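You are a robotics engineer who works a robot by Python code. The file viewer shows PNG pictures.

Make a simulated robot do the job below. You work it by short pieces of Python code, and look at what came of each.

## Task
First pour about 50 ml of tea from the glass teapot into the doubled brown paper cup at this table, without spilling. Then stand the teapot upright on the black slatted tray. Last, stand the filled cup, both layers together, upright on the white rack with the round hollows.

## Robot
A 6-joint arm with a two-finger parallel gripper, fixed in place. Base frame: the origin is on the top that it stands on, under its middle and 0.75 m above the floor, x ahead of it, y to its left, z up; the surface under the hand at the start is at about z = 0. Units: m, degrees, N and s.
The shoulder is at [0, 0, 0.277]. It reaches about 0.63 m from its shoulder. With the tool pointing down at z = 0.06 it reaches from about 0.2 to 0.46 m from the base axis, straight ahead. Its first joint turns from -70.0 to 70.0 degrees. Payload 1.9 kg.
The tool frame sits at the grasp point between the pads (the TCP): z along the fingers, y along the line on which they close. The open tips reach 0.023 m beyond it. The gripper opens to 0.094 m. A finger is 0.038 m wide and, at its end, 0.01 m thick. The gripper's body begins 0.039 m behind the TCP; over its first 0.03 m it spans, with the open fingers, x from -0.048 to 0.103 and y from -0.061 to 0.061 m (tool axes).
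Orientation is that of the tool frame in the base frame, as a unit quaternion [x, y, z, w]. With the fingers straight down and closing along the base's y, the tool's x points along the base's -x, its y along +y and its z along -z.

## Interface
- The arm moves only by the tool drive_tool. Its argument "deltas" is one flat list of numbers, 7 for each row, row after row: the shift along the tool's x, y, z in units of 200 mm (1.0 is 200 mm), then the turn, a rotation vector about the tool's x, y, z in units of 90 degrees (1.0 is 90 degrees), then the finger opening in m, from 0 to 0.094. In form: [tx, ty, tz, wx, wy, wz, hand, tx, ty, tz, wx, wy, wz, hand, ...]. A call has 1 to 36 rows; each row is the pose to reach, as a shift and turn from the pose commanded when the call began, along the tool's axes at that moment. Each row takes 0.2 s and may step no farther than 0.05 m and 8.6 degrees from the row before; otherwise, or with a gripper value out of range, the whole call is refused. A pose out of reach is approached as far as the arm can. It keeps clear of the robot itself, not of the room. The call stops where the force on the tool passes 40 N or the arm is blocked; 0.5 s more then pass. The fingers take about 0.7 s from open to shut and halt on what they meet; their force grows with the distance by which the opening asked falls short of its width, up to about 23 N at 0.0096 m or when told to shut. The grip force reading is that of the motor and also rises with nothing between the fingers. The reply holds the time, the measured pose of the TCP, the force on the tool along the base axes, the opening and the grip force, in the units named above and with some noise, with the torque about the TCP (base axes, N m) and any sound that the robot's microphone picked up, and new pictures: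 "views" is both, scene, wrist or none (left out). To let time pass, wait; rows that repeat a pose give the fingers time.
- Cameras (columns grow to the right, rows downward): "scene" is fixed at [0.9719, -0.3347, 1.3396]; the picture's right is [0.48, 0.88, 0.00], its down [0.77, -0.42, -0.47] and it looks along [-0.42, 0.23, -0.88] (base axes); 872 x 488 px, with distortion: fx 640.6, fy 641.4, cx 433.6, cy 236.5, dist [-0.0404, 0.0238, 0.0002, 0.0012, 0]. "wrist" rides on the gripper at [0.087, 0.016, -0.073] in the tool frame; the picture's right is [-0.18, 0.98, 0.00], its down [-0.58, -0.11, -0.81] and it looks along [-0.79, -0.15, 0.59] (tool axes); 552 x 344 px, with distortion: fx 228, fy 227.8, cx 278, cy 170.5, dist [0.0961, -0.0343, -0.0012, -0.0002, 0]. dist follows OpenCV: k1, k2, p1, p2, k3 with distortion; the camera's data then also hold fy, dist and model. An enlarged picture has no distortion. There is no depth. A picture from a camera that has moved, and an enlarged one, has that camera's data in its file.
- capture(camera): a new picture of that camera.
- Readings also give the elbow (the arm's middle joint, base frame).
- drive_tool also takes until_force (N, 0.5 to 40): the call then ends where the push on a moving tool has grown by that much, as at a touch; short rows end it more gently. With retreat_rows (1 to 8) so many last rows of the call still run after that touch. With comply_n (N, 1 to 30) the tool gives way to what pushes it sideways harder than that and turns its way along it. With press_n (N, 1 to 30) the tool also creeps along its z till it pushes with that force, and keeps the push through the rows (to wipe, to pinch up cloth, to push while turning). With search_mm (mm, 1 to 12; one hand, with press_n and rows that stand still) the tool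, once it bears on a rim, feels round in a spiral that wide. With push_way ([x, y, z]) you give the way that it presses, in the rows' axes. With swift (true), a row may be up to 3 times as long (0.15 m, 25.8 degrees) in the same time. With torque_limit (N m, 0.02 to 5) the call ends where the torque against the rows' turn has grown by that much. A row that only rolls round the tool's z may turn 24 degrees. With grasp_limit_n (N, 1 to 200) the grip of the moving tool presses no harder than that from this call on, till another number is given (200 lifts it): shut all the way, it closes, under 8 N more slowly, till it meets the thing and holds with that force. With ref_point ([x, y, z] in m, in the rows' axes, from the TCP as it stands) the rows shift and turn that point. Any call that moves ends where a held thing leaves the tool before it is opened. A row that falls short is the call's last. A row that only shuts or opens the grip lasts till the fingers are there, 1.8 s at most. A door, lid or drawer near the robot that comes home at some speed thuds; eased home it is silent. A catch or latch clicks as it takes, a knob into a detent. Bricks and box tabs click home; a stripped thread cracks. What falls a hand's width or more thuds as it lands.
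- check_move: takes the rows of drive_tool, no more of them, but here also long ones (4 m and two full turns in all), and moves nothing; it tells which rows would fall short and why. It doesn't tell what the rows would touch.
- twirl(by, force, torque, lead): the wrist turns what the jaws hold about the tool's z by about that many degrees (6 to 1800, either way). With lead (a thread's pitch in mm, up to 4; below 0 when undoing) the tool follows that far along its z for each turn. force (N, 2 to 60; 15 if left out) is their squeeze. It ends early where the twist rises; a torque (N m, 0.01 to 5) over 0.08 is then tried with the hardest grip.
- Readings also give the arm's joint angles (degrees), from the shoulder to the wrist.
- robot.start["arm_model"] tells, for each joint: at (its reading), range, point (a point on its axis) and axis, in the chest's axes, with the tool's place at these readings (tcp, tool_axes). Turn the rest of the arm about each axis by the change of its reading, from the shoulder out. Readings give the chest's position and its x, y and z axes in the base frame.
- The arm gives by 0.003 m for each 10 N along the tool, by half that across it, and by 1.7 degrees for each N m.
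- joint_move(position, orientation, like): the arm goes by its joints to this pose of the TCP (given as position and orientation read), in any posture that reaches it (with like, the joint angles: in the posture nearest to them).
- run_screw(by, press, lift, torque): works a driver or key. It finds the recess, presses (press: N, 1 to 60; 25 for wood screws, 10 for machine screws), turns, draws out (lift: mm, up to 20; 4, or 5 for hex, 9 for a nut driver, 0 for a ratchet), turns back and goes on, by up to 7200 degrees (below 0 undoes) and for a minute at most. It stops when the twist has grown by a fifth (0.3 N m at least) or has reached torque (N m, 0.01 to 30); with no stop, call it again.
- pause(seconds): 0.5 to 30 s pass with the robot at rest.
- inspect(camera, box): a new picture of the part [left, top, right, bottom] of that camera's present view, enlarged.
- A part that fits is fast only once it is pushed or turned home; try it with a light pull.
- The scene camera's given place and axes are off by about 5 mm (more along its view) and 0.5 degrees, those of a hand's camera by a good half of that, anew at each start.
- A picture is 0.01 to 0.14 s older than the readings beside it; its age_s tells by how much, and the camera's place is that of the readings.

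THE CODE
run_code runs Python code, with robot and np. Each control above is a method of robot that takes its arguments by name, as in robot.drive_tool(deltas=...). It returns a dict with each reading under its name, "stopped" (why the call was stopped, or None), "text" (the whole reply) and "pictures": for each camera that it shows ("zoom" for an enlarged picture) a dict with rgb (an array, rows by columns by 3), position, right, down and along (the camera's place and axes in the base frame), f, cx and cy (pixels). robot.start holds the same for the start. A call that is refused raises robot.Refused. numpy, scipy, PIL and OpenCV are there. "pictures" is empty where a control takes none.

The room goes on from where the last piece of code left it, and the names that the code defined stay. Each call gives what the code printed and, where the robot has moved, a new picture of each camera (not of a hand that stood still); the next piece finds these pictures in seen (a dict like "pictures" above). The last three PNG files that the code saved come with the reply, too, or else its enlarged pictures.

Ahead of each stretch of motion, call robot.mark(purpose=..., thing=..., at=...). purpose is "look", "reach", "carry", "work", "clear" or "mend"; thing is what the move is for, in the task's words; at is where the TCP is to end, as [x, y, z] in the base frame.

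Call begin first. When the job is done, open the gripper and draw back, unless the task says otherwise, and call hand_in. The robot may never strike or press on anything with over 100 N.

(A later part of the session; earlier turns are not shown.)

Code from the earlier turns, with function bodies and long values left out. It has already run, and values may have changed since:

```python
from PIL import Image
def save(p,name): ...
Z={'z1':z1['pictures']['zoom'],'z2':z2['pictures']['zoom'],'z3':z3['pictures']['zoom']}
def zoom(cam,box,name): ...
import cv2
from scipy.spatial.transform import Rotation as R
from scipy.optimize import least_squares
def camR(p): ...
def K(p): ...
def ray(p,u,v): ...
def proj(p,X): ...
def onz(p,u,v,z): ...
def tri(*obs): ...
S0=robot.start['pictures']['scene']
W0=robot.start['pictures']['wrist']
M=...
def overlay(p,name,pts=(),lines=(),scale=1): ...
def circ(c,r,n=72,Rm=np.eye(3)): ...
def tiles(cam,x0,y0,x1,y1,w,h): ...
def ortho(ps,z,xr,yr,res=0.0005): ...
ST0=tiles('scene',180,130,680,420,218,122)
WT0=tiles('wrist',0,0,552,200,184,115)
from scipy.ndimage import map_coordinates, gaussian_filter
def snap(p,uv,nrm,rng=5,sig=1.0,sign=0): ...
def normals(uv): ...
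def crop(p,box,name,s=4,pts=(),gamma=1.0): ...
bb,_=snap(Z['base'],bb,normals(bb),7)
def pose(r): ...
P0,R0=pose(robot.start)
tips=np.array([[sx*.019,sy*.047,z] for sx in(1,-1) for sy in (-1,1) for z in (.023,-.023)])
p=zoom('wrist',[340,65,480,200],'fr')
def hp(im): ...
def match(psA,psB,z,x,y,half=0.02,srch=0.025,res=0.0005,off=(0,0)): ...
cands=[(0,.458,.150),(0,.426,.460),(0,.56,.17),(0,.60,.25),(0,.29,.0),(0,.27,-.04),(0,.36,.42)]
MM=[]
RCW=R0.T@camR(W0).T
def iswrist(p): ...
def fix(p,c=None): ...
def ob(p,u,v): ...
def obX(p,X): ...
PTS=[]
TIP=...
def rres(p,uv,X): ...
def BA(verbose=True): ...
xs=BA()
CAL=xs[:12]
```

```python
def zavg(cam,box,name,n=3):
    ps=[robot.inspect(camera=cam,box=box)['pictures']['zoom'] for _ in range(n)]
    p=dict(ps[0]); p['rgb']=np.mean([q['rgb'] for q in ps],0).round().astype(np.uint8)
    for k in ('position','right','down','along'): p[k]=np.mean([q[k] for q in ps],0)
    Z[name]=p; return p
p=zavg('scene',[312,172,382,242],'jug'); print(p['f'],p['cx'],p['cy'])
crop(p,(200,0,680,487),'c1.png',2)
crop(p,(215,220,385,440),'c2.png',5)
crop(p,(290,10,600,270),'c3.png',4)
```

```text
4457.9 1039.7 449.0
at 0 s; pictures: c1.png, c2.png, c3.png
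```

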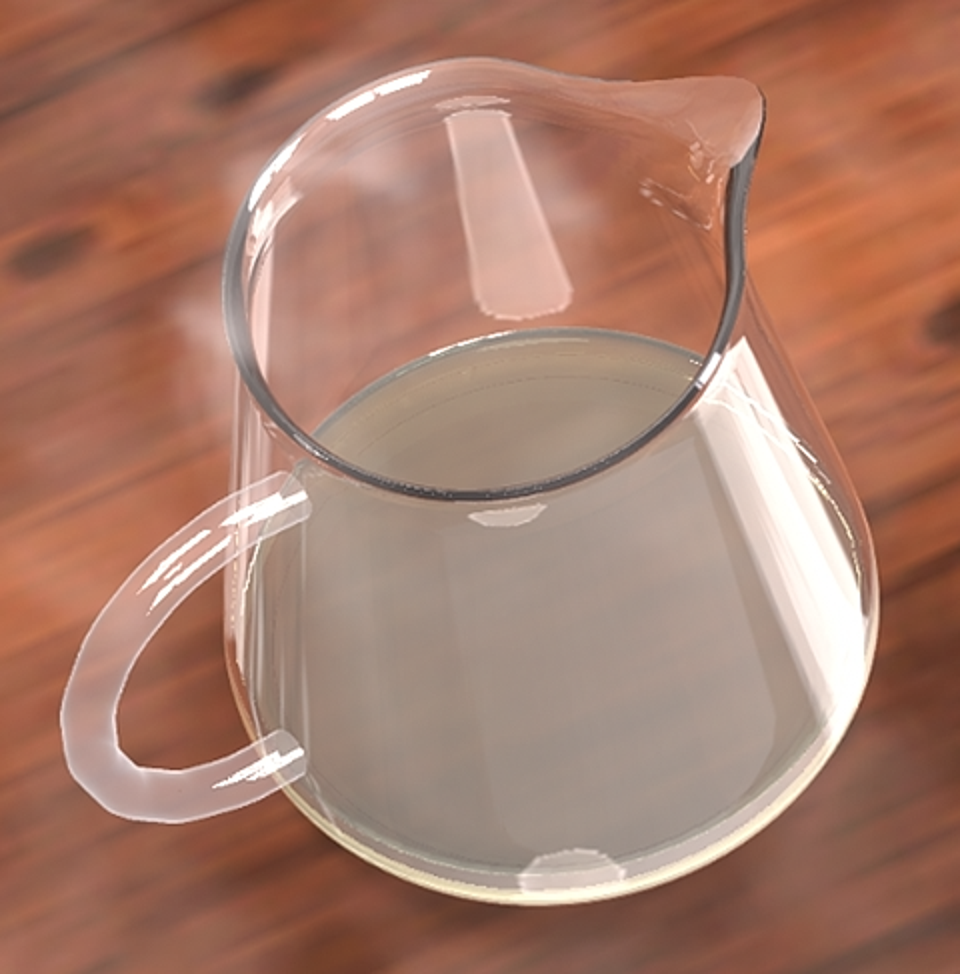

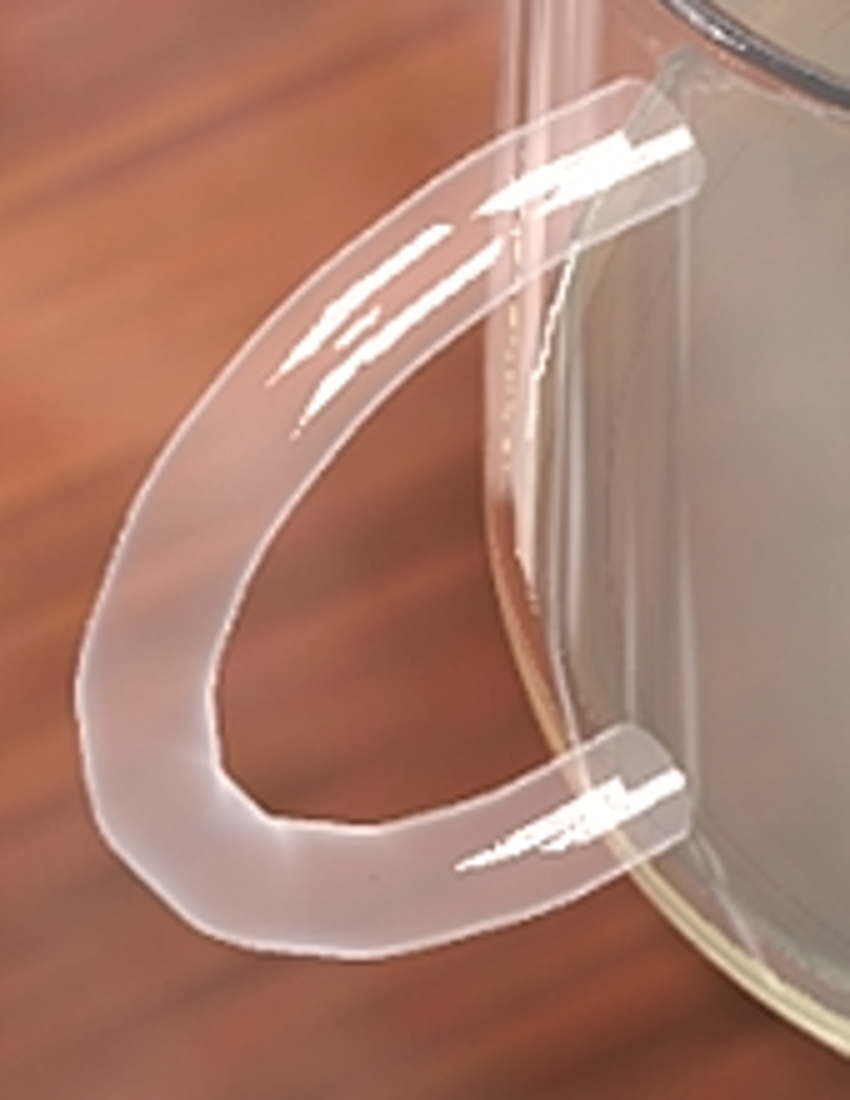

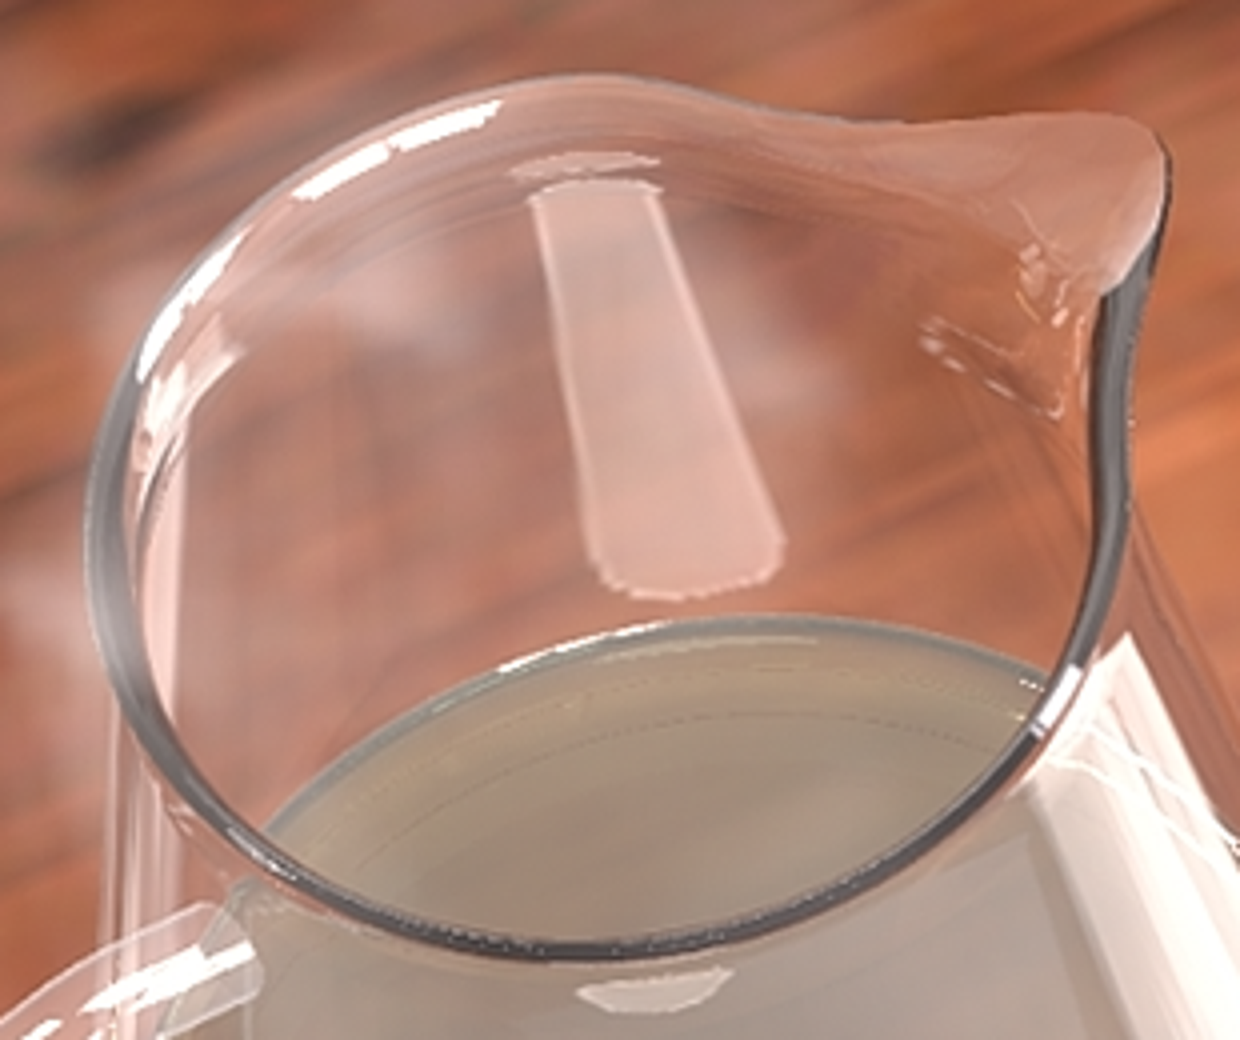

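```python
def c2p(L,s=2,off=(200,0)): return (np.array(L,float)+.5)/s-.5+off
J=fix(Z['jug']); W1=fix(Z['w1'])
rimS=c2p([(222,300),(228,245),(250,185),(290,135),(340,95),(400,68),(235,365),(265,415),(310,458),(370,487),(440,502),(500,502),(570,487),(630,457),(690,408)])
belS=c2p([(230,690),(250,745),(290,805),(350,858),(420,890),(530,906),(620,897),(700,868),(780,812),(840,742),(872,665),(881,600)])
liqS=c2p([(260,550),(330,420),(380,378),(440,348),(500,331),(560,326),(630,335),(700,360)])
def fitc(P):
    s=least_squares(lambda x:np.linalg.norm(P[:,:2]-x[:2],axis=1)-x[2],[*P[:,:2].mean(0),.04]); return s.x,np.abs(s.fun).max()
for n,pts,zs in (('rim',rimS,(.12,.13,.14,.15)),('belly',belS,(0,.005,.01,.015)),('liq',liqS,(.02,.03,.04))):
    for z in zs: print(n,z,*fitc(np.array([onz(J,*q,z) for q in pts])))
for z in (.12,.13,.14,.15):
    c,_=fitc(np.array([onz(J,*q,z) for q in rimS]))
    print(z,[round(np.linalg.norm(onz(W1,*q,z)[:2]-c[:2])-c[2],4) for q in [(0,165),(35,174),(65,176),(95,169),(115,152)]], 'spout',onz(J,*c2p([(760,88)])[0],z))
for z in (0,.005,.01,.015):
    c,_=fitc(np.array([onz(J,*q,z) for q in belS]))
    print(z,[round(np.linalg.norm(onz(W1,*q,z)[:2]-c[:2])-c[2],4) for q in [(352,5),(345,35),(330,56),(310,70)]])
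p=zavg('wrist',[0,0,100,62],'w1b'); crop(p,(0,0,552,347),'c1.png',2)
```

```text
rim 0.12 [ 0.2208 -0.129   0.0423] 0.0004608772985476364
rim 0.13 [ 0.2269 -0.1307  0.0419] 0.00045709438957539095
rim 0.14 [ 0.233  -0.1324  0.0416] 0.0004533114806156424
rim 0.15 [ 0.2392 -0.134   0.0412] 0.0004495285715751182
belly 0 [ 0.2154 -0.1282  0.0563] 0.0004000535139034797
belly 0.005 [ 0.2182 -0.129   0.0561] 0.0003985588969669454
belly 0.01 [ 0.221  -0.1297  0.0559] 0.00039706428000217675
belly 0.015 [ 0.2238 -0.1305  0.0557] 0.00039556966303817137
liq 0.02 [ 0.2175 -0.1286  0.0485] 0.0001634816105021003
liq 0.03 [ 0.2232 -0.1301  0.0481] 0.00016224153007191044
liq 0.04 [ 0.2289 -0.1317  0.0477] 0.000161001449592392
0.12 [np.float64(-0.0006), np.float64(-0.0005), np.float64(-0.0007), np.float64(-0.0011), np.float64(-0.0013)] spout [ 0.2095 -0.0748  0.12  ]
0.13 [np.float64(-0.0145), np.float64(-0.0121), np.float64(-0.0094), np.float64(-0.0057), np.float64(-0.0016)] spout [ 0.2158 -0.0769  0.13  ]
0.14 [np.float64(-0.0243), np.float64(-0.0179), np.float64(-0.0116), np.float64(-0.0038), np.float64(0.0036)] spout [ 0.222 -0.079  0.14 ]
0.15 [np.float64(-0.0218), np.float64(-0.0138), np.float64(-0.0059), np.float64(0.0038), np.float64(0.0129)] spout [ 0.2282 -0.0811  0.15  ]
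0 [np.float64(0.0006), np.float64(0.0032), np.float64(0.0056), np.float64(0.0081)]
0.005 [np.float64(0.0002), np.float64(0.0015), np.float64(0.0027), np.float64(0.0041)]
0.01 [np.float64(0.0005), np.float64(0.0004), np.float64(0.0002), np.float64(0.0006)]
0.015 [np.float64(0.0013), np.float64(-0.0002), np.float64(-0.0016), np.float64(-0.0025)]
at 0 s; pictures: c1.png
```

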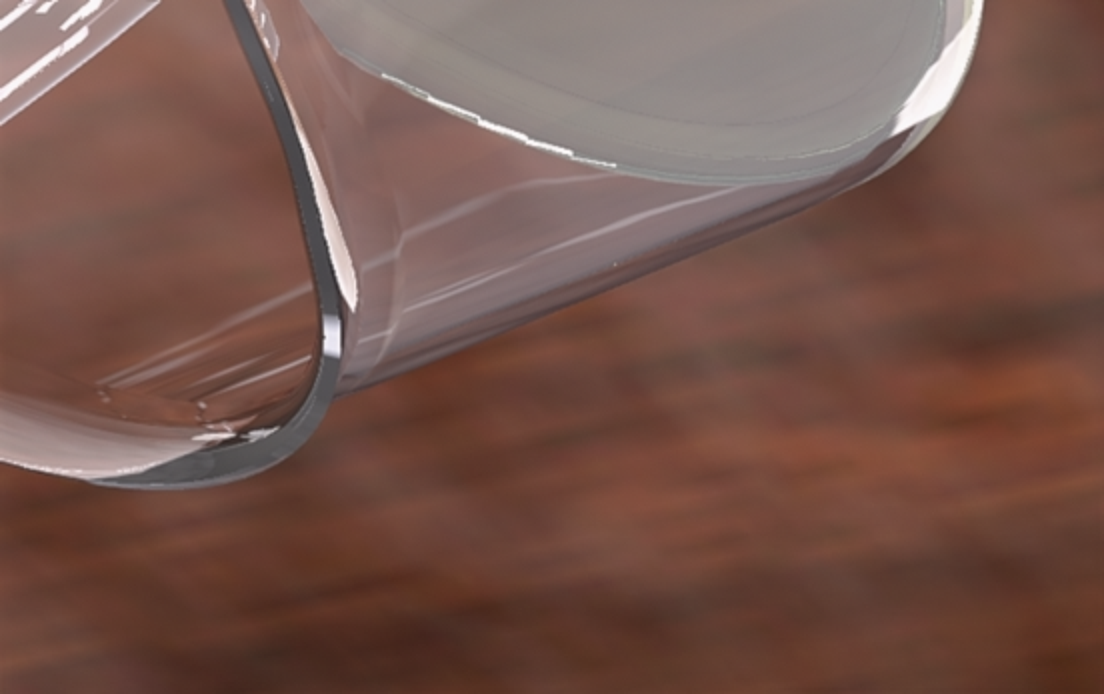

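```python
JC=np.array([.2206,-.1292,0])
def rz_curve(p,uv,C,zs):
    return np.array([np.linalg.norm(onz(p,*uv,z)[:2]-C[:2]) for z in zs])
zs=np.arange(0,.125,.005)
sil=[(J,q) for q in np.r_[belS,rimS,c2p([(224,630),(226,560),(230,470),(234,385),(748,280),(780,342),(820,420),(855,490),(875,540)])]]
W1b=fix(Z['w1b']); sil+=[(W1b,q) for q in c2p([(340,399),(500,341),(700,263),(860,186),(930,130),(975,50)],2,(0,0))]
prof=np.min([rz_curve(p,q,JC,zs) for p,q in sil],0); print(np.c_[zs,prof].T)
hc=c2p([(665,140),(540,195),(430,275),(320,360),(225,470),(165,590),(145,700),(165,800),(240,870),(360,890),(520,850),(660,780)],5,(215,220))
def onplane(p,uv,X,n):
    o,d=ray(p,*uv); return o+d*((X-o)@n)/(d@n)
for az in (98,101,104,107,110):
    a=np.radians(az); s=np.array([np.cos(a),np.sin(a),0]); n=np.array([-s[1],s[0],0])
    P=np.array([onplane(J,q,JC,n) for q in hc]); print(az,'\n',np.c_[-(P-JC)@s,P[:,2]].T)
    print(' wrist',[(round(-(X-JC)@s,4),round(X[2],4)) for X in [onplane(W1b,q,JC,n) for q in c2p([(0,125),(160,0)],2,(0,0))]])
p=zavg('scene',[400,222,452,276],'cup'); crop(p,(200,0,680,487),'c1.png',2,gamma=3)
p=zavg('wrist',[130,88,210,146],'cupw'); crop(p,(0,0,552,347),'c2.png',2,gamma=1.3)
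```

```text
[[0.     0.005  0.01   0.015  0.02   0.025  0.03   0.035  0.04   0.045  0.05   0.055  0.06   0.065  0.07   0.075  0.08   0.085  0.09   0.095  0.1    0.105
  0.11   0.115  0.12  ]
 [0.0304 0.0275 0.0245 0.0216 0.0187 0.0158 0.013  0.0103 0.0078 0.0058 0.0049 0.0058 0.0078 0.0103 0.0131 0.0159 0.0188 0.0217 0.0246 0.0276 0.0305 0.0335
  0.0365 0.0395 0.0416]]
98 
 [[0.0399 0.0491 0.0577 0.0664 0.0746 0.0807 0.0842 0.0848 0.0813 0.0738 0.0623 0.0515]
 [0.0903 0.0926 0.091  0.089  0.0831 0.0738 0.0627 0.0499 0.0364 0.0254 0.0185 0.0166]]
 wrist [(np.float64(-0.4592), np.float64(0.5279)), (np.float64(-0.4905), np.float64(0.5695))]
101 
 [[0.0408 0.0501 0.0589 0.0677 0.0759 0.0822 0.0857 0.0864 0.0828 0.0752 0.0635 0.0525]
 [0.0941 0.0971 0.0964 0.0952 0.0901 0.0814 0.0707 0.058  0.0443 0.0326 0.0246 0.0217]]
 wrist [(np.float64(0.3674), np.float64(-0.2276)), (np.float64(0.2678), np.float64(-0.1878))]
104 
 [[0.0418 0.0513 0.0602 0.0692 0.0776 0.0839 0.0875 0.0882 0.0846 0.0768 0.065  0.0538]
 [0.098  0.1019 0.1021 0.1016 0.0974 0.0893 0.0791 0.0665 0.0525 0.0402 0.031  0.027 ]]
 wrist [(np.float64(0.1313), np.float64(-0.0115)), (np.float64(0.1053), np.float64(-0.0252))]
107 
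 [[0.043  0.0527 0.0618 0.071  0.0795 0.086  0.0896 0.0903 0.0867 0.0788 0.0667 0.0552]
 [0.1021 0.107  0.108  0.1084 0.105  0.0976 0.0878 0.0754 0.0611 0.0481 0.0378 0.0326]]
 wrist [(np.float64(0.0801), np.float64(0.0356)), (np.float64(0.0657), np.float64(0.0146))]
110 
 [[0.0443 0.0544 0.0637 0.073  0.0818 0.0884 0.0921 0.0928 0.0891 0.081  0.0686 0.0569]
 [0.1065 0.1123 0.1142 0.1156 0.1131 0.1064 0.097  0.0847 0.0702 0.0564 0.0449 0.0385]]
 wrist [(np.float64(0.0577), np.float64(0.0563)), (np.float64(0.0478), np.float64(0.0327))]
at 0 s; pictures: c1.png, c2.png
```

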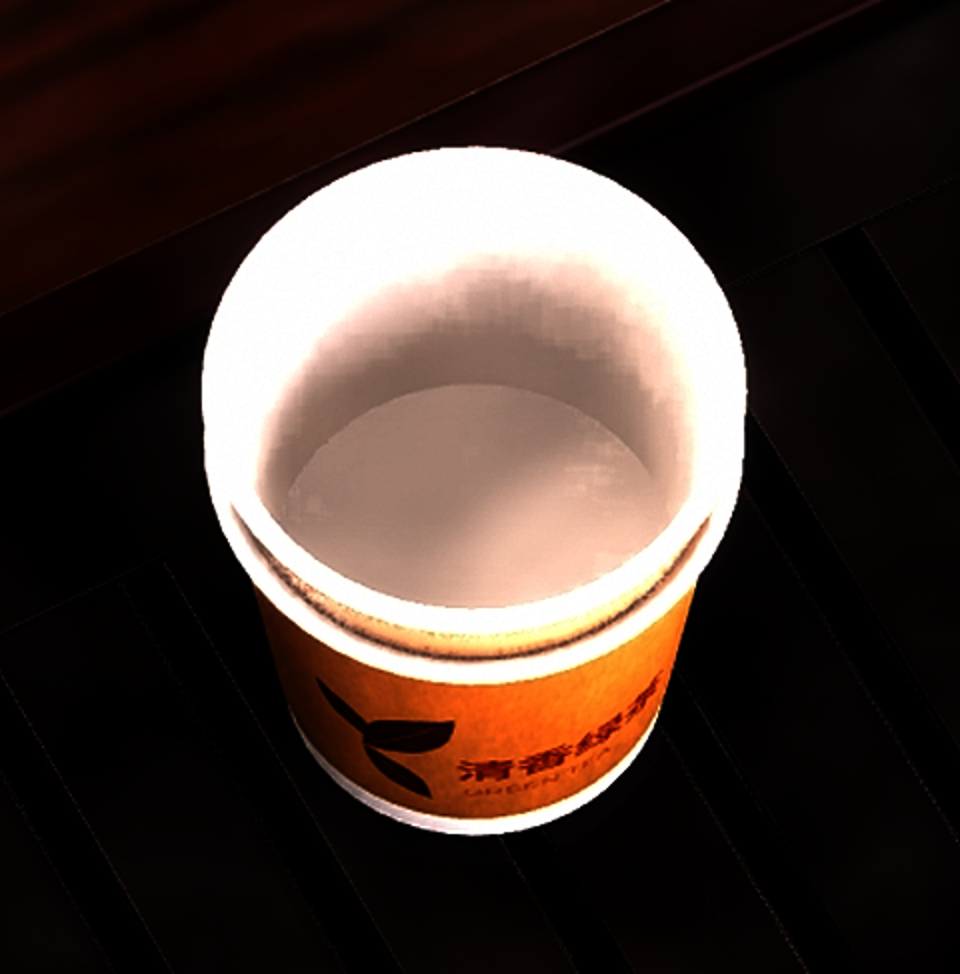

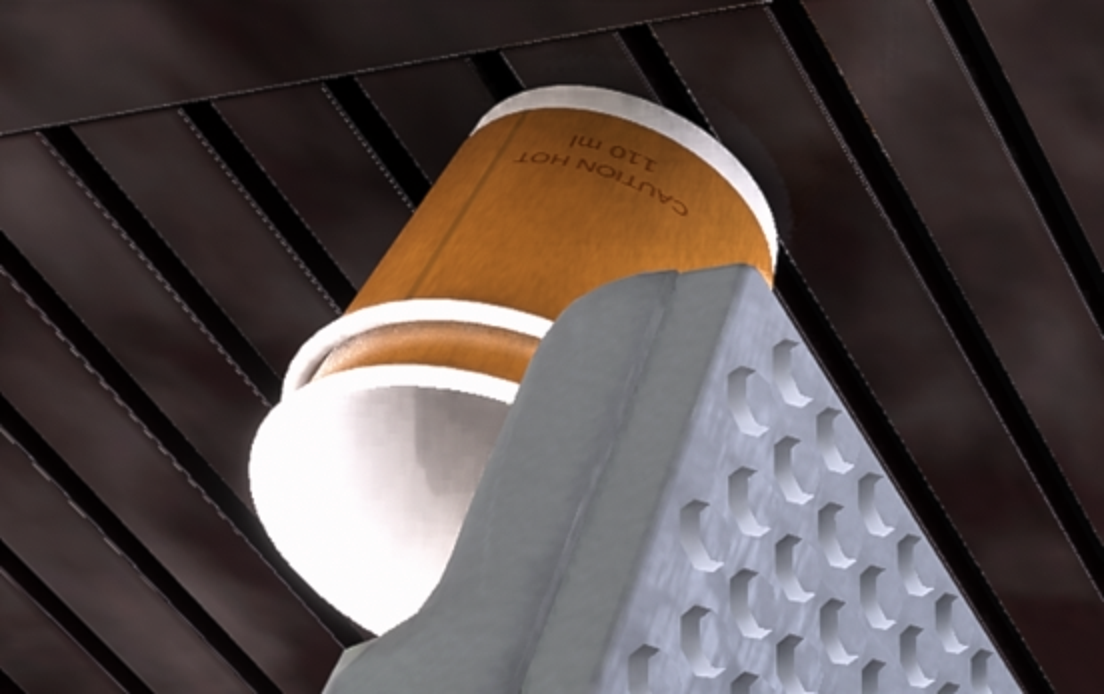

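```python
sil=[(J,q) for q in np.r_[belS,rimS[:6],c2p([(224,630),(226,560),(230,470),(234,385),(748,280),(780,342),(820,420),(855,490),(875,540)])]]
sil+=[(W1b,q) for q in c2p([(340,399),(420,370),(500,341),(600,302),(700,263),(860,186),(930,130),(975,50)],2,(0,0))]
prof=np.min([rz_curve(p,q,JC,zs) for p,q in sil],0); print(np.c_[zs,prof].T)
for az in (99,100,101,102,103,104):
    a=np.radians(az); s=np.array([np.cos(a),np.sin(a),0]); n=np.array([-s[1],s[0],0])
    P=np.array([onplane(J,q,JC,n) for q in hc]); tt=np.linspace(0,11,200); P=np.c_[[np.interp(tt,np.arange(12),P[:,i]) for i in range(3)]].T
    print(az,[round(min(np.linalg.norm(rres(W1b,q,X)) for X in P),4) for q in c2p([(0,125),(160,0)],2,(0,0))])
CS=fix(Z['cup']);CW=fix(Z['cupw'])
obsC={'top':[(CS,c2p([(202,390),(215,310),(270,225),(360,167),(475,146),(590,167),(680,228),(733,310),(747,390)])),(CW,c2p([(249,470),(262,425),(262,525),(305,585),(375,632),(340,372),(410,365),(500,378)],2,(0,0)))],
'rim2':[(CS,c2p([(206,470),(225,540),(290,620),(380,671),(475,684),(570,668),(660,615),(725,535),(743,460)])),(CW,c2p([(282,390),(300,346),(350,312),(420,298),(490,303),(550,319)],2,(0,0)))],
'bot':[(CS,c2p([(298,730),(335,782),(400,822),(475,835),(550,820),(610,782),(650,730)])),(CW,c2p([(480,120),(510,94),(570,84),(650,100),(720,142),(765,195),(778,240)],2,(0,0)))],
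'floor':[(CS,c2p([(287,495),(315,450),(380,402),(475,384),(560,398),(620,432),(655,475)]))]}
def fcup(x):
    r=[]
    for i,k in enumerate(obsC):
        for p,L in obsC[k]: r+=[np.linalg.norm(onz(p,*q,x[2+2*i])[:2]-x[:2])-x[3+2*i] for q in L]
    return np.array(r)
s=least_squares(fcup,[.41,-.03,.125,.03,.115,.03,.054,.022,.07,.022]); print(s.x,np.abs(s.fun).max()); CUP=s.x
Z3=fix(Z['z3']); Z4=fix(Z['z4'])
for n,L in {'5':[(132,206),(178,167),(224,207),(178,246),(145,179),(210,234)],'1':[(160,126),(205,88),(251,127),(205,164)],'6':[(294,250),(340,211),(387,252),(340,292)],'2':[(319,169),(365,131),(411,171),(365,208)]}.items():
    print(n,fitc(np.array([onz(Z3,*q,.0321) for q in L])))
print('tray',[onz(Z4,*q,.058) for q in [(179,222),(569,40),(704,250),(293,469)]])
print('holder base',[onz(Z4,*q,.06) for q in [(239,307),(318,270),(198,232)]])
print('holder top',tri((Z4,288,212),(fix(Z['w5']),160,307)),tri((Z4,257,164),(fix(Z['w5']),60,247)))
```

```text
[[0.     0.005  0.01   0.015  0.02   0.025  0.03   0.035  0.04   0.045  0.05   0.055  0.06   0.065  0.07   0.075  0.08   0.085  0.09   0.095  0.1    0.105
  0.11   0.115  0.12  ]
 [0.0511 0.0535 0.0556 0.0555 0.0548 0.0541 0.0532 0.0522 0.0513 0.0507 0.0502 0.0492 0.0481 0.0471 0.0463 0.0457 0.0448 0.0437 0.0428 0.0422 0.0418 0.041
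  0.0407 0.0412 0.0416]]
99 [np.float64(0.0112), np.float64(0.0091)]
100 [np.float64(0.0098), np.float64(0.0081)]
101 [np.float64(0.0084), np.float64(0.0071)]
102 [np.float64(0.0071), np.float64(0.0062)]
103 [np.float64(0.0058), np.float64(0.0053)]
104 [np.float64(0.0045), np.float64(0.0045)]
[ 0.4211 -0.0383  0.1279  0.0322  0.1137  0.0321  0.0535  0.0237  0.0802  0.025 ] 0.0007504072036439713
5 (array([0.32  , 0.1601, 0.0259]), np.float64(0.0005708608577747673))
1 (array([0.2808, 0.2016, 0.0261]), np.float64(6.495646241133982e-05))
6 (array([0.3887, 0.2255, 0.0263]), np.float64(0.0001764507974030896))
2 (array([0.3492, 0.2667, 0.0261]), np.float64(0.00012953772206110437))
tray [array([ 0.3528, -0.3447,  0.058 ]), array([0.3547, 0.082 , 0.058 ]), array([0.615 , 0.0814, 0.058 ]), array([ 0.6181, -0.3466,  0.058 ])]
holder base [array([ 0.4589, -0.3285,  0.06  ]), array([ 0.4606, -0.2489,  0.06  ]), array([ 0.3718, -0.3328,  0.06  ])]
holder top (array([ 0.446 , -0.2558,  0.1744]), [0.0012, 0.0012]) (array([ 0.389 , -0.2611,  0.1714]), [0.0006, 0.0006])
at 0 s; pictures: none, as the robot has not moved
```

```python
AM=robot.start['arm_model']; CH=np.array(robot.start['position'])-np.array(AM['tcp'])
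IDX=[0,1,3,4,5,6]; Q0=np.array(AM['at'])[IDX]; LO,HI=np.array(AM['range'])[IDX].T
AX=np.array(AM['axis'])[IDX]; AX/=np.linalg.norm(AX,axis=1)[:,None]; PT=np.array(AM['point'])[IDX]
def fk(q,full=False):
    Rm=np.eye(3);t=np.zeros(3);ps=[]
    for i in range(6):
        ps.append(Rm@PT[i]+t+CH)
        D=R.from_rotvec(AX[i]*np.radians(q[i]-Q0[i])).as_matrix(); t=t+Rm@(PT[i]-D@PT[i]); Rm=Rm@D
    P=Rm@AM['tcp']+t+CH; Rt=Rm@R0
    return (P,Rt,np.array(ps)) if full else (P,Rt)
def ik(P,Rt,q0):
    def f(q):
        p,r=fk(q); return np.r_[p-P,.2*R.from_matrix(r@Rt.T).as_rotvec()]
    s=least_squares(f,np.clip(q0,LO+.01,HI-.01),bounds=(LO,HI),xtol=1e-10,ftol=1e-10,gtol=1e-12); return s.x,np.linalg.norm(s.fun)
def ikall(P,Rt):
    out=[]
    for j4 in(-120,0,120):
        for j5 in (-80,80):
            for j6 in(-120,120):
                q,e=ik(P,Rt,[-np.degrees(np.arctan2(P[1],P[0])),40,70,j4,j5,j6])
                if e<1e-4 and not any(np.abs(q-o).max()<1 for o in out): out.append(q)
    return [o.round(0).tolist() for o in out]
UP=np.array([0,0,1.])
def hd(az): a=np.radians(az); return np.array([np.cos(a),np.sin(a),0])
def toolR(az,pitch,flip=False):
    s=hd(az);p=np.radians(pitch); z=np.cos(p)*s-np.sin(p)*UP; x=-np.sin(p)*s-np.cos(p)*UP
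    if flip:x=-x
    return np.c_[x,np.cross(z,x),z]
def jugR(az,tilt): return R.from_euler('ZY',[az,tilt],degrees=True).as_matrix()
CC=np.array([CUP[0],CUP[1],0]); LIP=np.array([.057,0,.1155]); G=np.array([-.079,0,.083])
for pitch in (30,40,50):
  for flip in (False,True):
    print(pitch,flip)
    Rg=toolR(104,pitch,flip); Pg=JC+jugR(104,0)@G
    print(' pre',ikall(Pg-.05*Rg[:,2],Rg)); print(' grasp',ikall(Pg,Rg))
    for az,t in ((60,50),(60,92)):
        print(' pour',az,t,ikall(CC+[0,0,.145]-.012*hd(az)+jugR(az,t)@(G-LIP),toolR(az,pitch+t,flip)))
    print(' place',ikall(np.array([.49,-.16,.054])+jugR(20,0)@G,toolR(20,pitch,flip)))
```

```text
30 False
 pre []
 grasp [[52.0, 89.0, 34.0, -96.0, -149.0, 83.0], [52.0, 89.0, 34.0, -38.0, 149.0, 141.0]]
 pour 60 50 [[26.0, 41.0, 73.0, -147.0, -77.0, 111.0], [26.0, 41.0, 73.0, -11.0, 77.0, -113.0]]
 pour 60 92 []
 place [[40.0, 61.0, 87.0, -67.0, -58.0, 52.0], [40.0, 61.0, 87.0, 83.0, 58.0, -158.0]]
30 True
 pre []
 grasp [[51.0, 89.0, 34.0, -97.0, -149.0, -97.0], [51.0, 89.0, 34.0, -38.0, 149.0, -39.0]]
 pour 60 50 [[26.0, 42.0, 72.0, -147.0, -78.0, -69.0], [26.0, 42.0, 72.0, -11.0, 78.0, 67.0]]
 pour 60 92 []
 place [[40.0, 61.0, 86.0, -67.0, -58.0, -127.0], [40.0, 61.0, 86.0, 82.0, 58.0, 22.0]]
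40 False
 pre []
 grasp [[51.0, 79.0, 53.0, -121.0, -118.0, 59.0], [51.0, 79.0, 53.0, -20.0, 118.0, 159.0]]
 pour 60 50 [[22.0, 42.0, 71.0, -158.0, -79.0, 120.0], [22.0, 42.0, 71.0, -22.0, 79.0, -104.0]]
 pour 60 92 []
 place [[38.0, 59.0, 84.0, -83.0, -47.0, 64.0], [38.0, 58.0, 85.0, 73.0, 47.0, -141.0]]
40 True
 pre []
 grasp [[51.0, 78.0, 53.0, -121.0, -118.0, -121.0], [51.0, 78.0, 53.0, -21.0, 118.0, -21.0]]
 pour 60 50 [[22.0, 42.0, 71.0, -157.0, -80.0, -59.0], [22.0, 42.0, 71.0, -23.0, 80.0, 75.0]]
 pour 60 92 []
 place [[38.0, 59.0, 84.0, -84.0, -48.0, -115.0], [38.0, 59.0, 84.0, 71.0, 47.0, 40.0]]
50 False
 pre [[51.0, 71.0, 51.0, -125.0, -117.0, 60.0], [51.0, 71.0, 51.0, -23.0, 117.0, 162.0]]
 grasp [[49.0, 70.0, 66.0, -133.0, -97.0, 47.0], [49.0, 70.0, 66.0, -12.0, 97.0, 169.0]]
 pour 60 50 [[18.0, 43.0, 69.0, -34.0, 83.0, -98.0]]
 pour 60 92 []
 place [[35.0, 57.0, 80.0, -105.0, -42.0, 83.0], [35.0, 57.0, 80.0, 54.0, 41.0, -118.0]]
50 True
 pre [[51.0, 71.0, 51.0, -125.0, -117.0, -120.0], [51.0, 71.0, 51.0, -24.0, 117.0, -18.0]]
 grasp [[49.0, 70.0, 66.0, -134.0, -97.0, -132.0], [49.0, 70.0, 66.0, -13.0, 97.0, -11.0]]
 pour 60 50 [[18.0, 44.0, 68.0, -35.0, 84.0, 82.0]]
 pour 60 92 []
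 place [[35.0, 57.0, 80.0, -105.0, -42.0, -96.0], [35.0, 57.0, 80.0, 53.0, 42.0, 62.0]]
at 0 s; pictures: none, as the robot has not moved
```

```python
zz=np.arange(.00425,.12,.0005)
rout=np.interp(zz,[0,.005,.012,.105,.12],[.05,.0535,.056,.0405,.0423])
def vol(t,pt,wall=.003,z0=.004):
    t=np.radians(t); r=rout-wall; m=zz>z0
    x0=pt[0]+(zz-pt[1])/np.tan(t); c=np.clip(x0/r,-1,1)
    return ((r*r*(np.arccos(c)-c*np.sqrt(1-c*c)))*m).sum()*.0005*1e6
for w,z0 in((.003,.004),(.005,.006)):
    print('V0',(np.pi*(rout-w)**2*(zz<.0255)*(zz>z0)).sum()*500)
    for t in range(50,95,4): print(t,[round(vol(t,pt,w,z0)) for pt in((.057,.1155),(.0423-w,.12),(.0405-w,.105))])
def wristd(P,Rt): return np.linalg.norm(P-.167*Rt[:,2]-CH)
for pitch in (30,40,50):
    for t in (70,80,88):
        print(pitch,t,[(az,round(float(wristd(CC+[0,0,.145]-.012*hd(az)+jugR(az,t)@(G-LIP),toolR(az,pitch+t))),3)) for az in (30,60,75,90,100,110)])
print(wristd(*fk([0,50,2,0,50,0])))
```

```text
V0 180.95421724157558
50 [318, 479, 398]
54 [260, 426, 350]
58 [206, 368, 304]
62 [158, 313, 260]
66 [116, 260, 219]
70 [80, 211, 181]
74 [50, 166, 146]
78 [26, 124, 114]
82 [9, 86, 84]
86 [1, 53, 58]
90 [0, 26, 34]
94 [0, 6, 15]
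V0 152.51364782728416
50 [280, 441, 367]
54 [226, 394, 324]
58 [177, 342, 282]
62 [134, 291, 241]
66 [96, 242, 204]
70 [64, 197, 169]
74 [38, 155, 136]
78 [18, 116, 106]
82 [5, 81, 79]
86 [0, 50, 54]
90 [0, 24, 32]
94 [0, 6, 15]
30 70 [(30, 0.403), (60, 0.427), (75, 0.442), (90, 0.457), (100, 0.466), (110, 0.475)]
30 80 [(30, 0.441), (60, 0.445), (75, 0.448), (90, 0.45), (100, 0.452), (110, 0.453)]
30 88 [(30, 0.471), (60, 0.46), (75, 0.454), (90, 0.447), (100, 0.442), (110, 0.437)]
40 70 [(30, 0.421), (60, 0.434), (75, 0.441), (90, 0.449), (100, 0.454), (110, 0.459)]
40 80 [(30, 0.458), (60, 0.452), (75, 0.448), (90, 0.444), (100, 0.441), (110, 0.439)]
40 88 [(30, 0.486), (60, 0.467), (75, 0.455), (90, 0.442), (100, 0.433), (110, 0.424)]
50 70 [(30, 0.437), (60, 0.439), (75, 0.441), (90, 0.442), (100, 0.443), (110, 0.444)]
50 80 [(30, 0.472), (60, 0.458), (75, 0.448), (90, 0.438), (100, 0.432), (110, 0.425)]
50 88 [(30, 0.499), (60, 0.473), (75, 0.456), (90, 0.437), (100, 0.425), (110, 0.412)]
0.4609217985038646
at 0 s; pictures: none, as the robot has not moved
```

```python
from scipy.interpolate import CubicSpline, PchipInterpolator
from math import comb
CMD=[P0.copy(),R0.copy()]
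def rows(traj,base=None):
    P,Rm=CMD if base is None else base; out=[]
    for p,r,w in traj: out+=list(Rm.T@(p-P)/.2)+list(R.from_matrix(Rm.T@r).as_rotvec()/(np.pi/2))+[w]
    return [float(x) for x in out]
def steps(traj):
    T=[(CMD[0],CMD[1],0)]+list(traj)
    return max(np.linalg.norm(a[0]-b[0]) for a,b in zip(T,T[1:])),max(np.degrees(R.from_matrix(a[1].T@b[1]).magnitude()) for a,b in zip(T,T[1:]))
LOG=[]
def go(traj,quiet=False,**kw):
    r=robot.drive_tool(deltas=rows(traj),**kw); LOG.append(r)
    if r['stopped'] is None: CMD[:]=[traj[-1][0].copy(),traj[-1][1].copy()]
    else: CMD[:]=list(pose(r))
    if not quiet:
        print(r['text']); p,rr=pose(r); print('err',p-traj[-1][0],np.degrees(R.from_matrix(rr@traj[-1][1].T).as_rotvec()))
    return r
def ease(n,a=.3,b=None):
    b=a if b is None else b
    t=np.linspace(0,1,2001); v=np.ones_like(t)
    if a>0: v*=np.sin(np.clip(t/a,0,1)*np.pi/2)**2
    if b>0: v*=np.sin(np.clip((1-t)/b,0,1)*np.pi/2)**2
    s=np.cumsum(v); s=(s-s[0])/(s[-1]-s[0]); return np.interp(np.arange(1,n+1)/n,t,s)
def bez(C,u):
    C=np.array(C,float); n=len(C)-1; return sum(comb(n,i)*np.outer(u**i*(1-u)**(n-i),C[i]) for i in range(n+1))
def retime(f,n,a=.3,b=None,wr=.25):
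    u=np.linspace(0,1,401); T=[f(x) for x in u]
    d=[np.hypot(np.linalg.norm(p[0]-q[0]),wr*R.from_matrix(p[1].T@q[1]).magnitude()) for p,q in zip(T,T[1:])]
    s=np.r_[0,np.cumsum(d)]; s/=s[-1]; return [f(x) for x in np.interp(ease(n,a,b),s,u)]
def qnow(): return np.array((LOG[-1] if LOG else robot.start)['joint angles'])[IDX]
def joints(traj,q=None,every=3):
    q=qnow() if q is None else q
    for i,(p,r,w) in enumerate(traj):
        q,e=ik(p,r,q)
        if i%every==0 or i==len(traj)-1 or e>1e-3: print(i,p.round(3),q.round(0),round(e,4))
    return q
G=np.array([-.0815,0,.071]); PITCH=50
Rg=toolR(104,PITCH,True); Pg=JC+jugR(104,0)@G; Ppre=Pg-.06*Rg[:,2]
C=[[*P0,180,90,.094],[.31,-.02,.33,155,85,.07],[*(Pg-.13*Rg[:,2]+[0.01,0.02,.07]),110,56,.045],[*Ppre,104,PITCH,.04]]
def f(u):
    c=bez(C,np.array([u]))[0]; return c[:3],toolR(c[3],c[4],True),c[5]
T1=retime(f,20,.25,.35); print(steps(T1)); joints(T1,every=2); print(robot.check_move(deltas=rows(T1))['text'])
```

```text
(np.float64(0.03933595741249535), np.float64(6.881928755610316))
0 [0.266 0.19  0.341] [-36.  23.  73. -32. 101.   5.] 0.0
2 [0.271 0.161 0.339] [-31.  21.  77. -30. 100.   4.] 0.0
4 [0.281 0.091 0.33 ] [-17.  18.  84. -28.  98.  -0.] 0.0
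6 [0.285 0.014 0.315] [ -1.  19.  87. -26.  98.  -6.] 0.0
8 [ 0.285 -0.058  0.294] [ 14.  25.  85. -26. 101. -11.] 0.0
10 [ 0.281 -0.126  0.266] [ 28.  34.  78. -27. 106. -16.] 0.0
12 [ 0.273 -0.188  0.229] [ 39.  48.  65. -29. 115. -20.] 0.0
14 [ 0.262 -0.234  0.18 ] [ 47.  63.  49. -31. 125. -23.] 0.0
16 [ 0.253 -0.247  0.135] [ 51.  73.  43. -29. 125. -22.] 0.0
18 [ 0.25  -0.246  0.118] [ 52.  75.  44. -27. 122. -21.] 0.0
19 [ 0.25  -0.246  0.117] [ 52.  75.  44. -27. 122. -21.] 0.0
every row is in reach
at 0 s; pictures: scene, wrist
```

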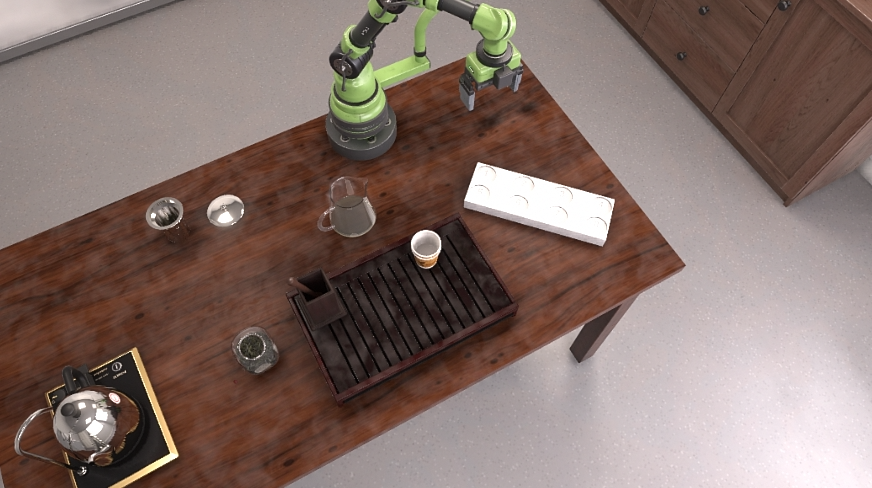

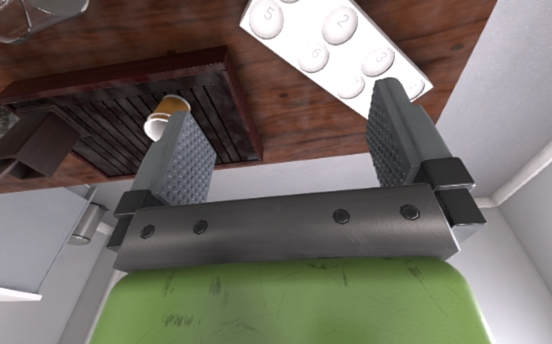

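```python
robot.mark(purpose='reach',thing='glass teapot',at=Pg.tolist())
r=go(T1)
def handle_pts(C,az,tilt=0,Rj=None):
    H=np.array([(0.0418,0.098),(0.0513,0.1019),(0.0602,0.1021),(0.0692,0.1016),(0.0776,0.0974),(0.0839,0.0893),(0.0875,0.0791),(0.0882,0.0665),(0.0846,0.0525),(0.0768,0.0402),(0.065,0.031),(0.0538,0.027)])
    return C+np.c_[-H[:,0],0*H[:,0],H[:,1]]@(jugR(az,tilt) if Rj is None else Rj).T
def juglines(C,Rj): return [handle_pts(C,0,Rj=Rj),circ(C+Rj@[0,0,.1195],.0423,Rm=Rj),circ(C+Rj@[0,0,.01],.056,Rm=Rj)]
Wp=robot.capture(camera='wrist')['pictures']['wrist']
overlay(fix(Wp),'c1.png',[],juglines(JC,jugR(104,0)),2)
```

```text
time_s: 4.3
position: [0.2501, -0.2459, 0.118]
orientation: [0.577, 0.742, 0.21, -0.268]
force: [0.4, -0.5, 0.7]
moment: [-0.03, 0.01, 0.01]
width: 0.041
gripper_force: 0.0
joint angles: [51.7, 75.2, 0.0, 42.7, -27.1, 122.9, -21.2]
elbow: [0.1565, -0.197, 0.3197]
joints allow a turn about the tool's z of: [190.0, -150.0]
chest position: [0.0009, 0.0009, 0.2777]
chest axes: [[1.0, 0.0, 0.0], [0.0, 1.0, 0.0], [0.0, 0.0, 1.0]]
err [ 0.0005 -0.0002  0.001 ] [-0.1379 -0.1746  0.2113]
at 4 s; pictures: scene, wrist, c1.png
```

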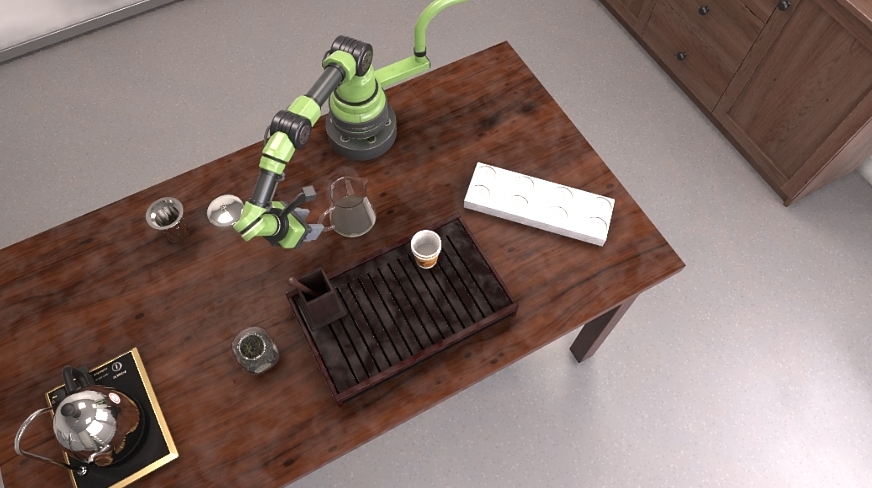

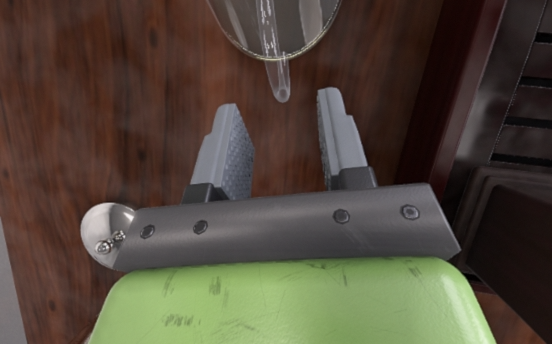

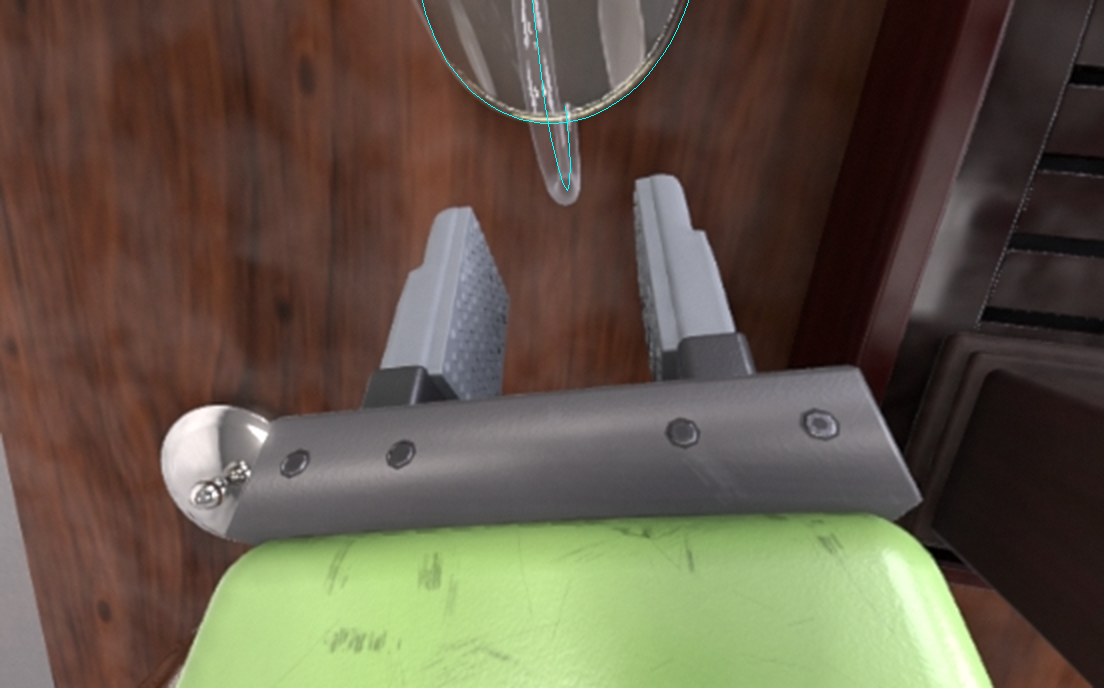

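```python
Pg2=Pg+np.array([-.001,-.0002,-.0003])
robot.mark(purpose='reach',thing='glass teapot',at=Pg2.tolist())
T=[(CMD[0]+(Pg2-CMD[0])*u,Rg,.04-.014*u) for u in ease(6,.4)]+[(Pg2,Rg,0.0)]
r=go(T); RG=r
Wp=robot.capture(camera='wrist')['pictures']['wrist']; Wg=Wp
overlay(fix(Wp),'c1.png',[],juglines(JC,jugR(104,0)),2)
p=zavg('scene',[290,165,390,250],'jugg',1); overlay(fix(p),'c2.png',[],juglines(JC,jugR(104,0)),1)
```

```text
time_s: 6.4
position: [0.2393, -0.2087, 0.0722]
orientation: [0.58, 0.74, 0.21, -0.268]
force: [-0.8, 0.9, 0.0]
moment: [-0.05, 0.07, -0.02]
width: 0.0086
gripper_force: 22.9
joint angles: [49.8, 72.7, 0.0, 63.9, -12.5, 96.6, -11.3]
elbow: [0.1629, -0.193, 0.3269]
joints allow a turn about the tool's z of: [180.0, -160.0]
chest position: [0.0009, 0.0009, 0.2777]
chest axes: [[1.0, 0.0, 0.0], [0.0, 1.0, 0.0], [0.0, 0.0, 1.0]]
err [-0.     -0.0002  0.0015] [-0.1823 -0.0404 -0.1759]
at 6 s; pictures: scene, wrist, c1.png, c2.png
```

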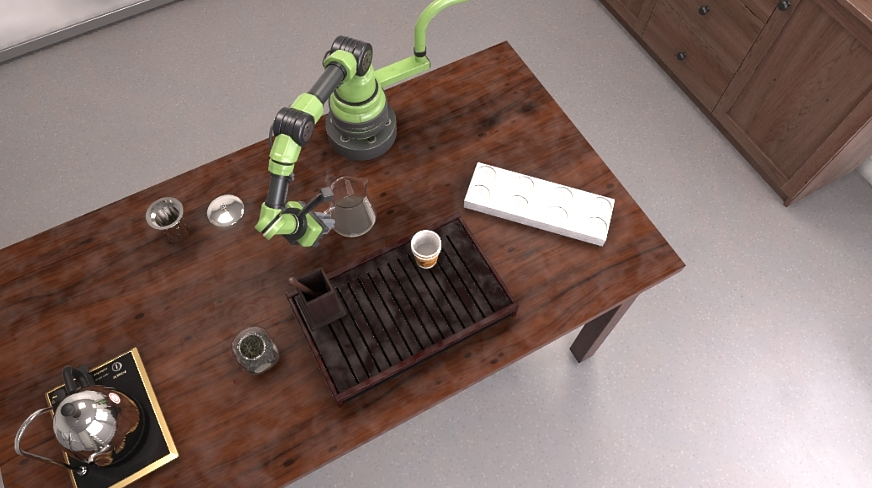

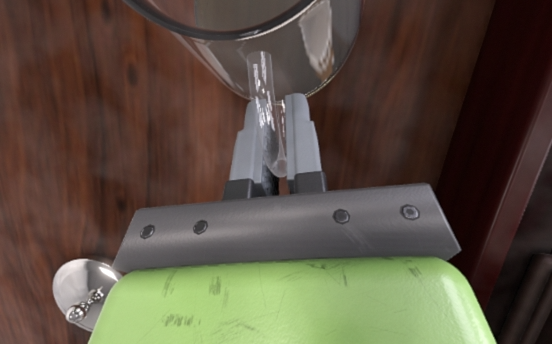

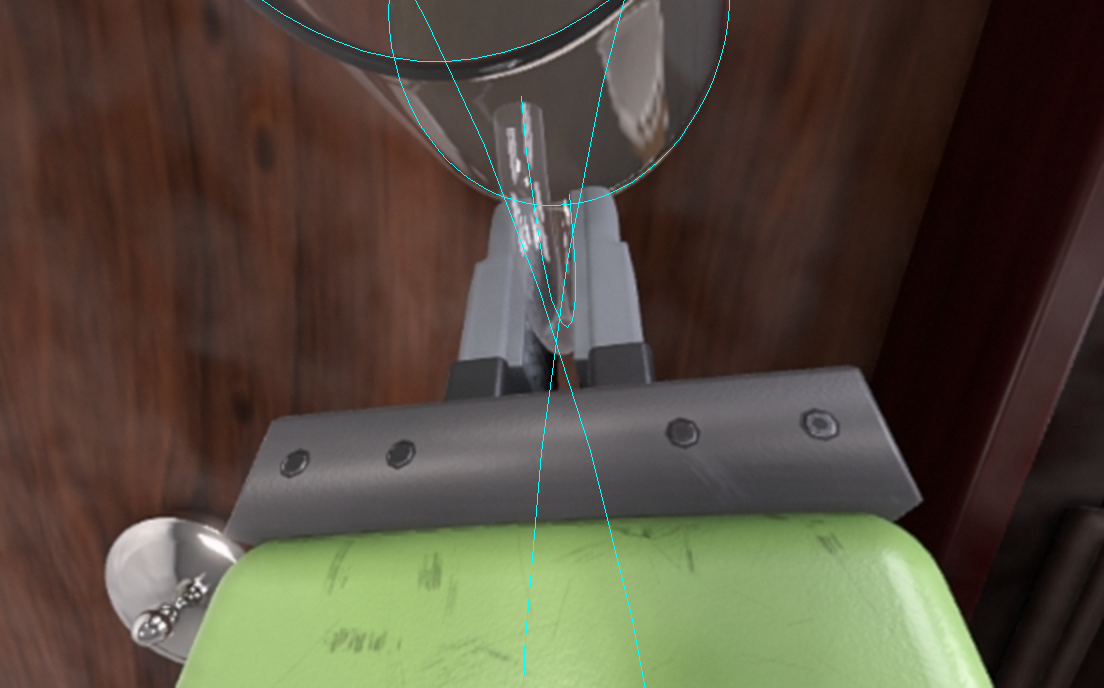

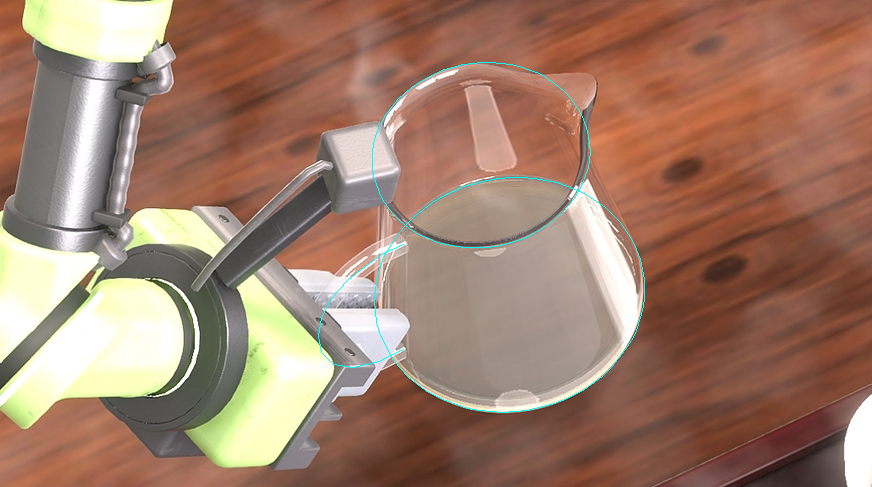

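```python
robot.mark(purpose='carry',thing='glass teapot',at=[0.405,-0.16,0.22])
T=[(Pg2+UP*.03*u,Rg,0.0) for u in ease(5,.45)]
r=go(T)
Wp=robot.capture(camera='wrist')['pictures']['wrist']
Image.fromarray(np.vstack([Wg['rgb'][:200,100:400],Wp['rgb'][:200,100:400]])).resize((750,1000),Image.BICUBIC).save('c1.png')
Pm,Rm=pose(RG); JT=(Rm.T@(JC+[-.0004,0,0]-Pm),Rm.T@jugR(104,0))
def jugpose(r):
    P,Rt=pose(r); return P+Rt@JT[0],Rt@JT[1]
p=zavg('scene',[290,160,390,245],'jugl',1); overlay(fix(p),'c2.png',[],juglines(*jugpose(r)),1)
```

```text
time_s: 8.0
position: [0.2394, -0.2107, 0.1026]
orientation: [0.581, 0.741, 0.21, -0.265]
force: [0.6, -0.2, -4.4]
moment: [-0.26, -0.07, 0.01]
width: 0.0086
gripper_force: 23.5
joint angles: [49.8, 67.2, 0.0, 66.8, -13.9, 99.5, -11.9]
elbow: [0.1618, -0.1894, 0.3538]
joints allow a turn about the tool's z of: [180.0, -160.0]
chest position: [0.0009, 0.0009, 0.2777]
chest axes: [[1.0, 0.0, 0.0], [0.0, 1.0, 0.0], [0.0, 0.0, 1.0]]
err [ 0.0001 -0.0022  0.0019] [-0.436  -0.3016 -0.2667]
at 8 s; pictures: scene, wrist, c1.png, c2.png
```

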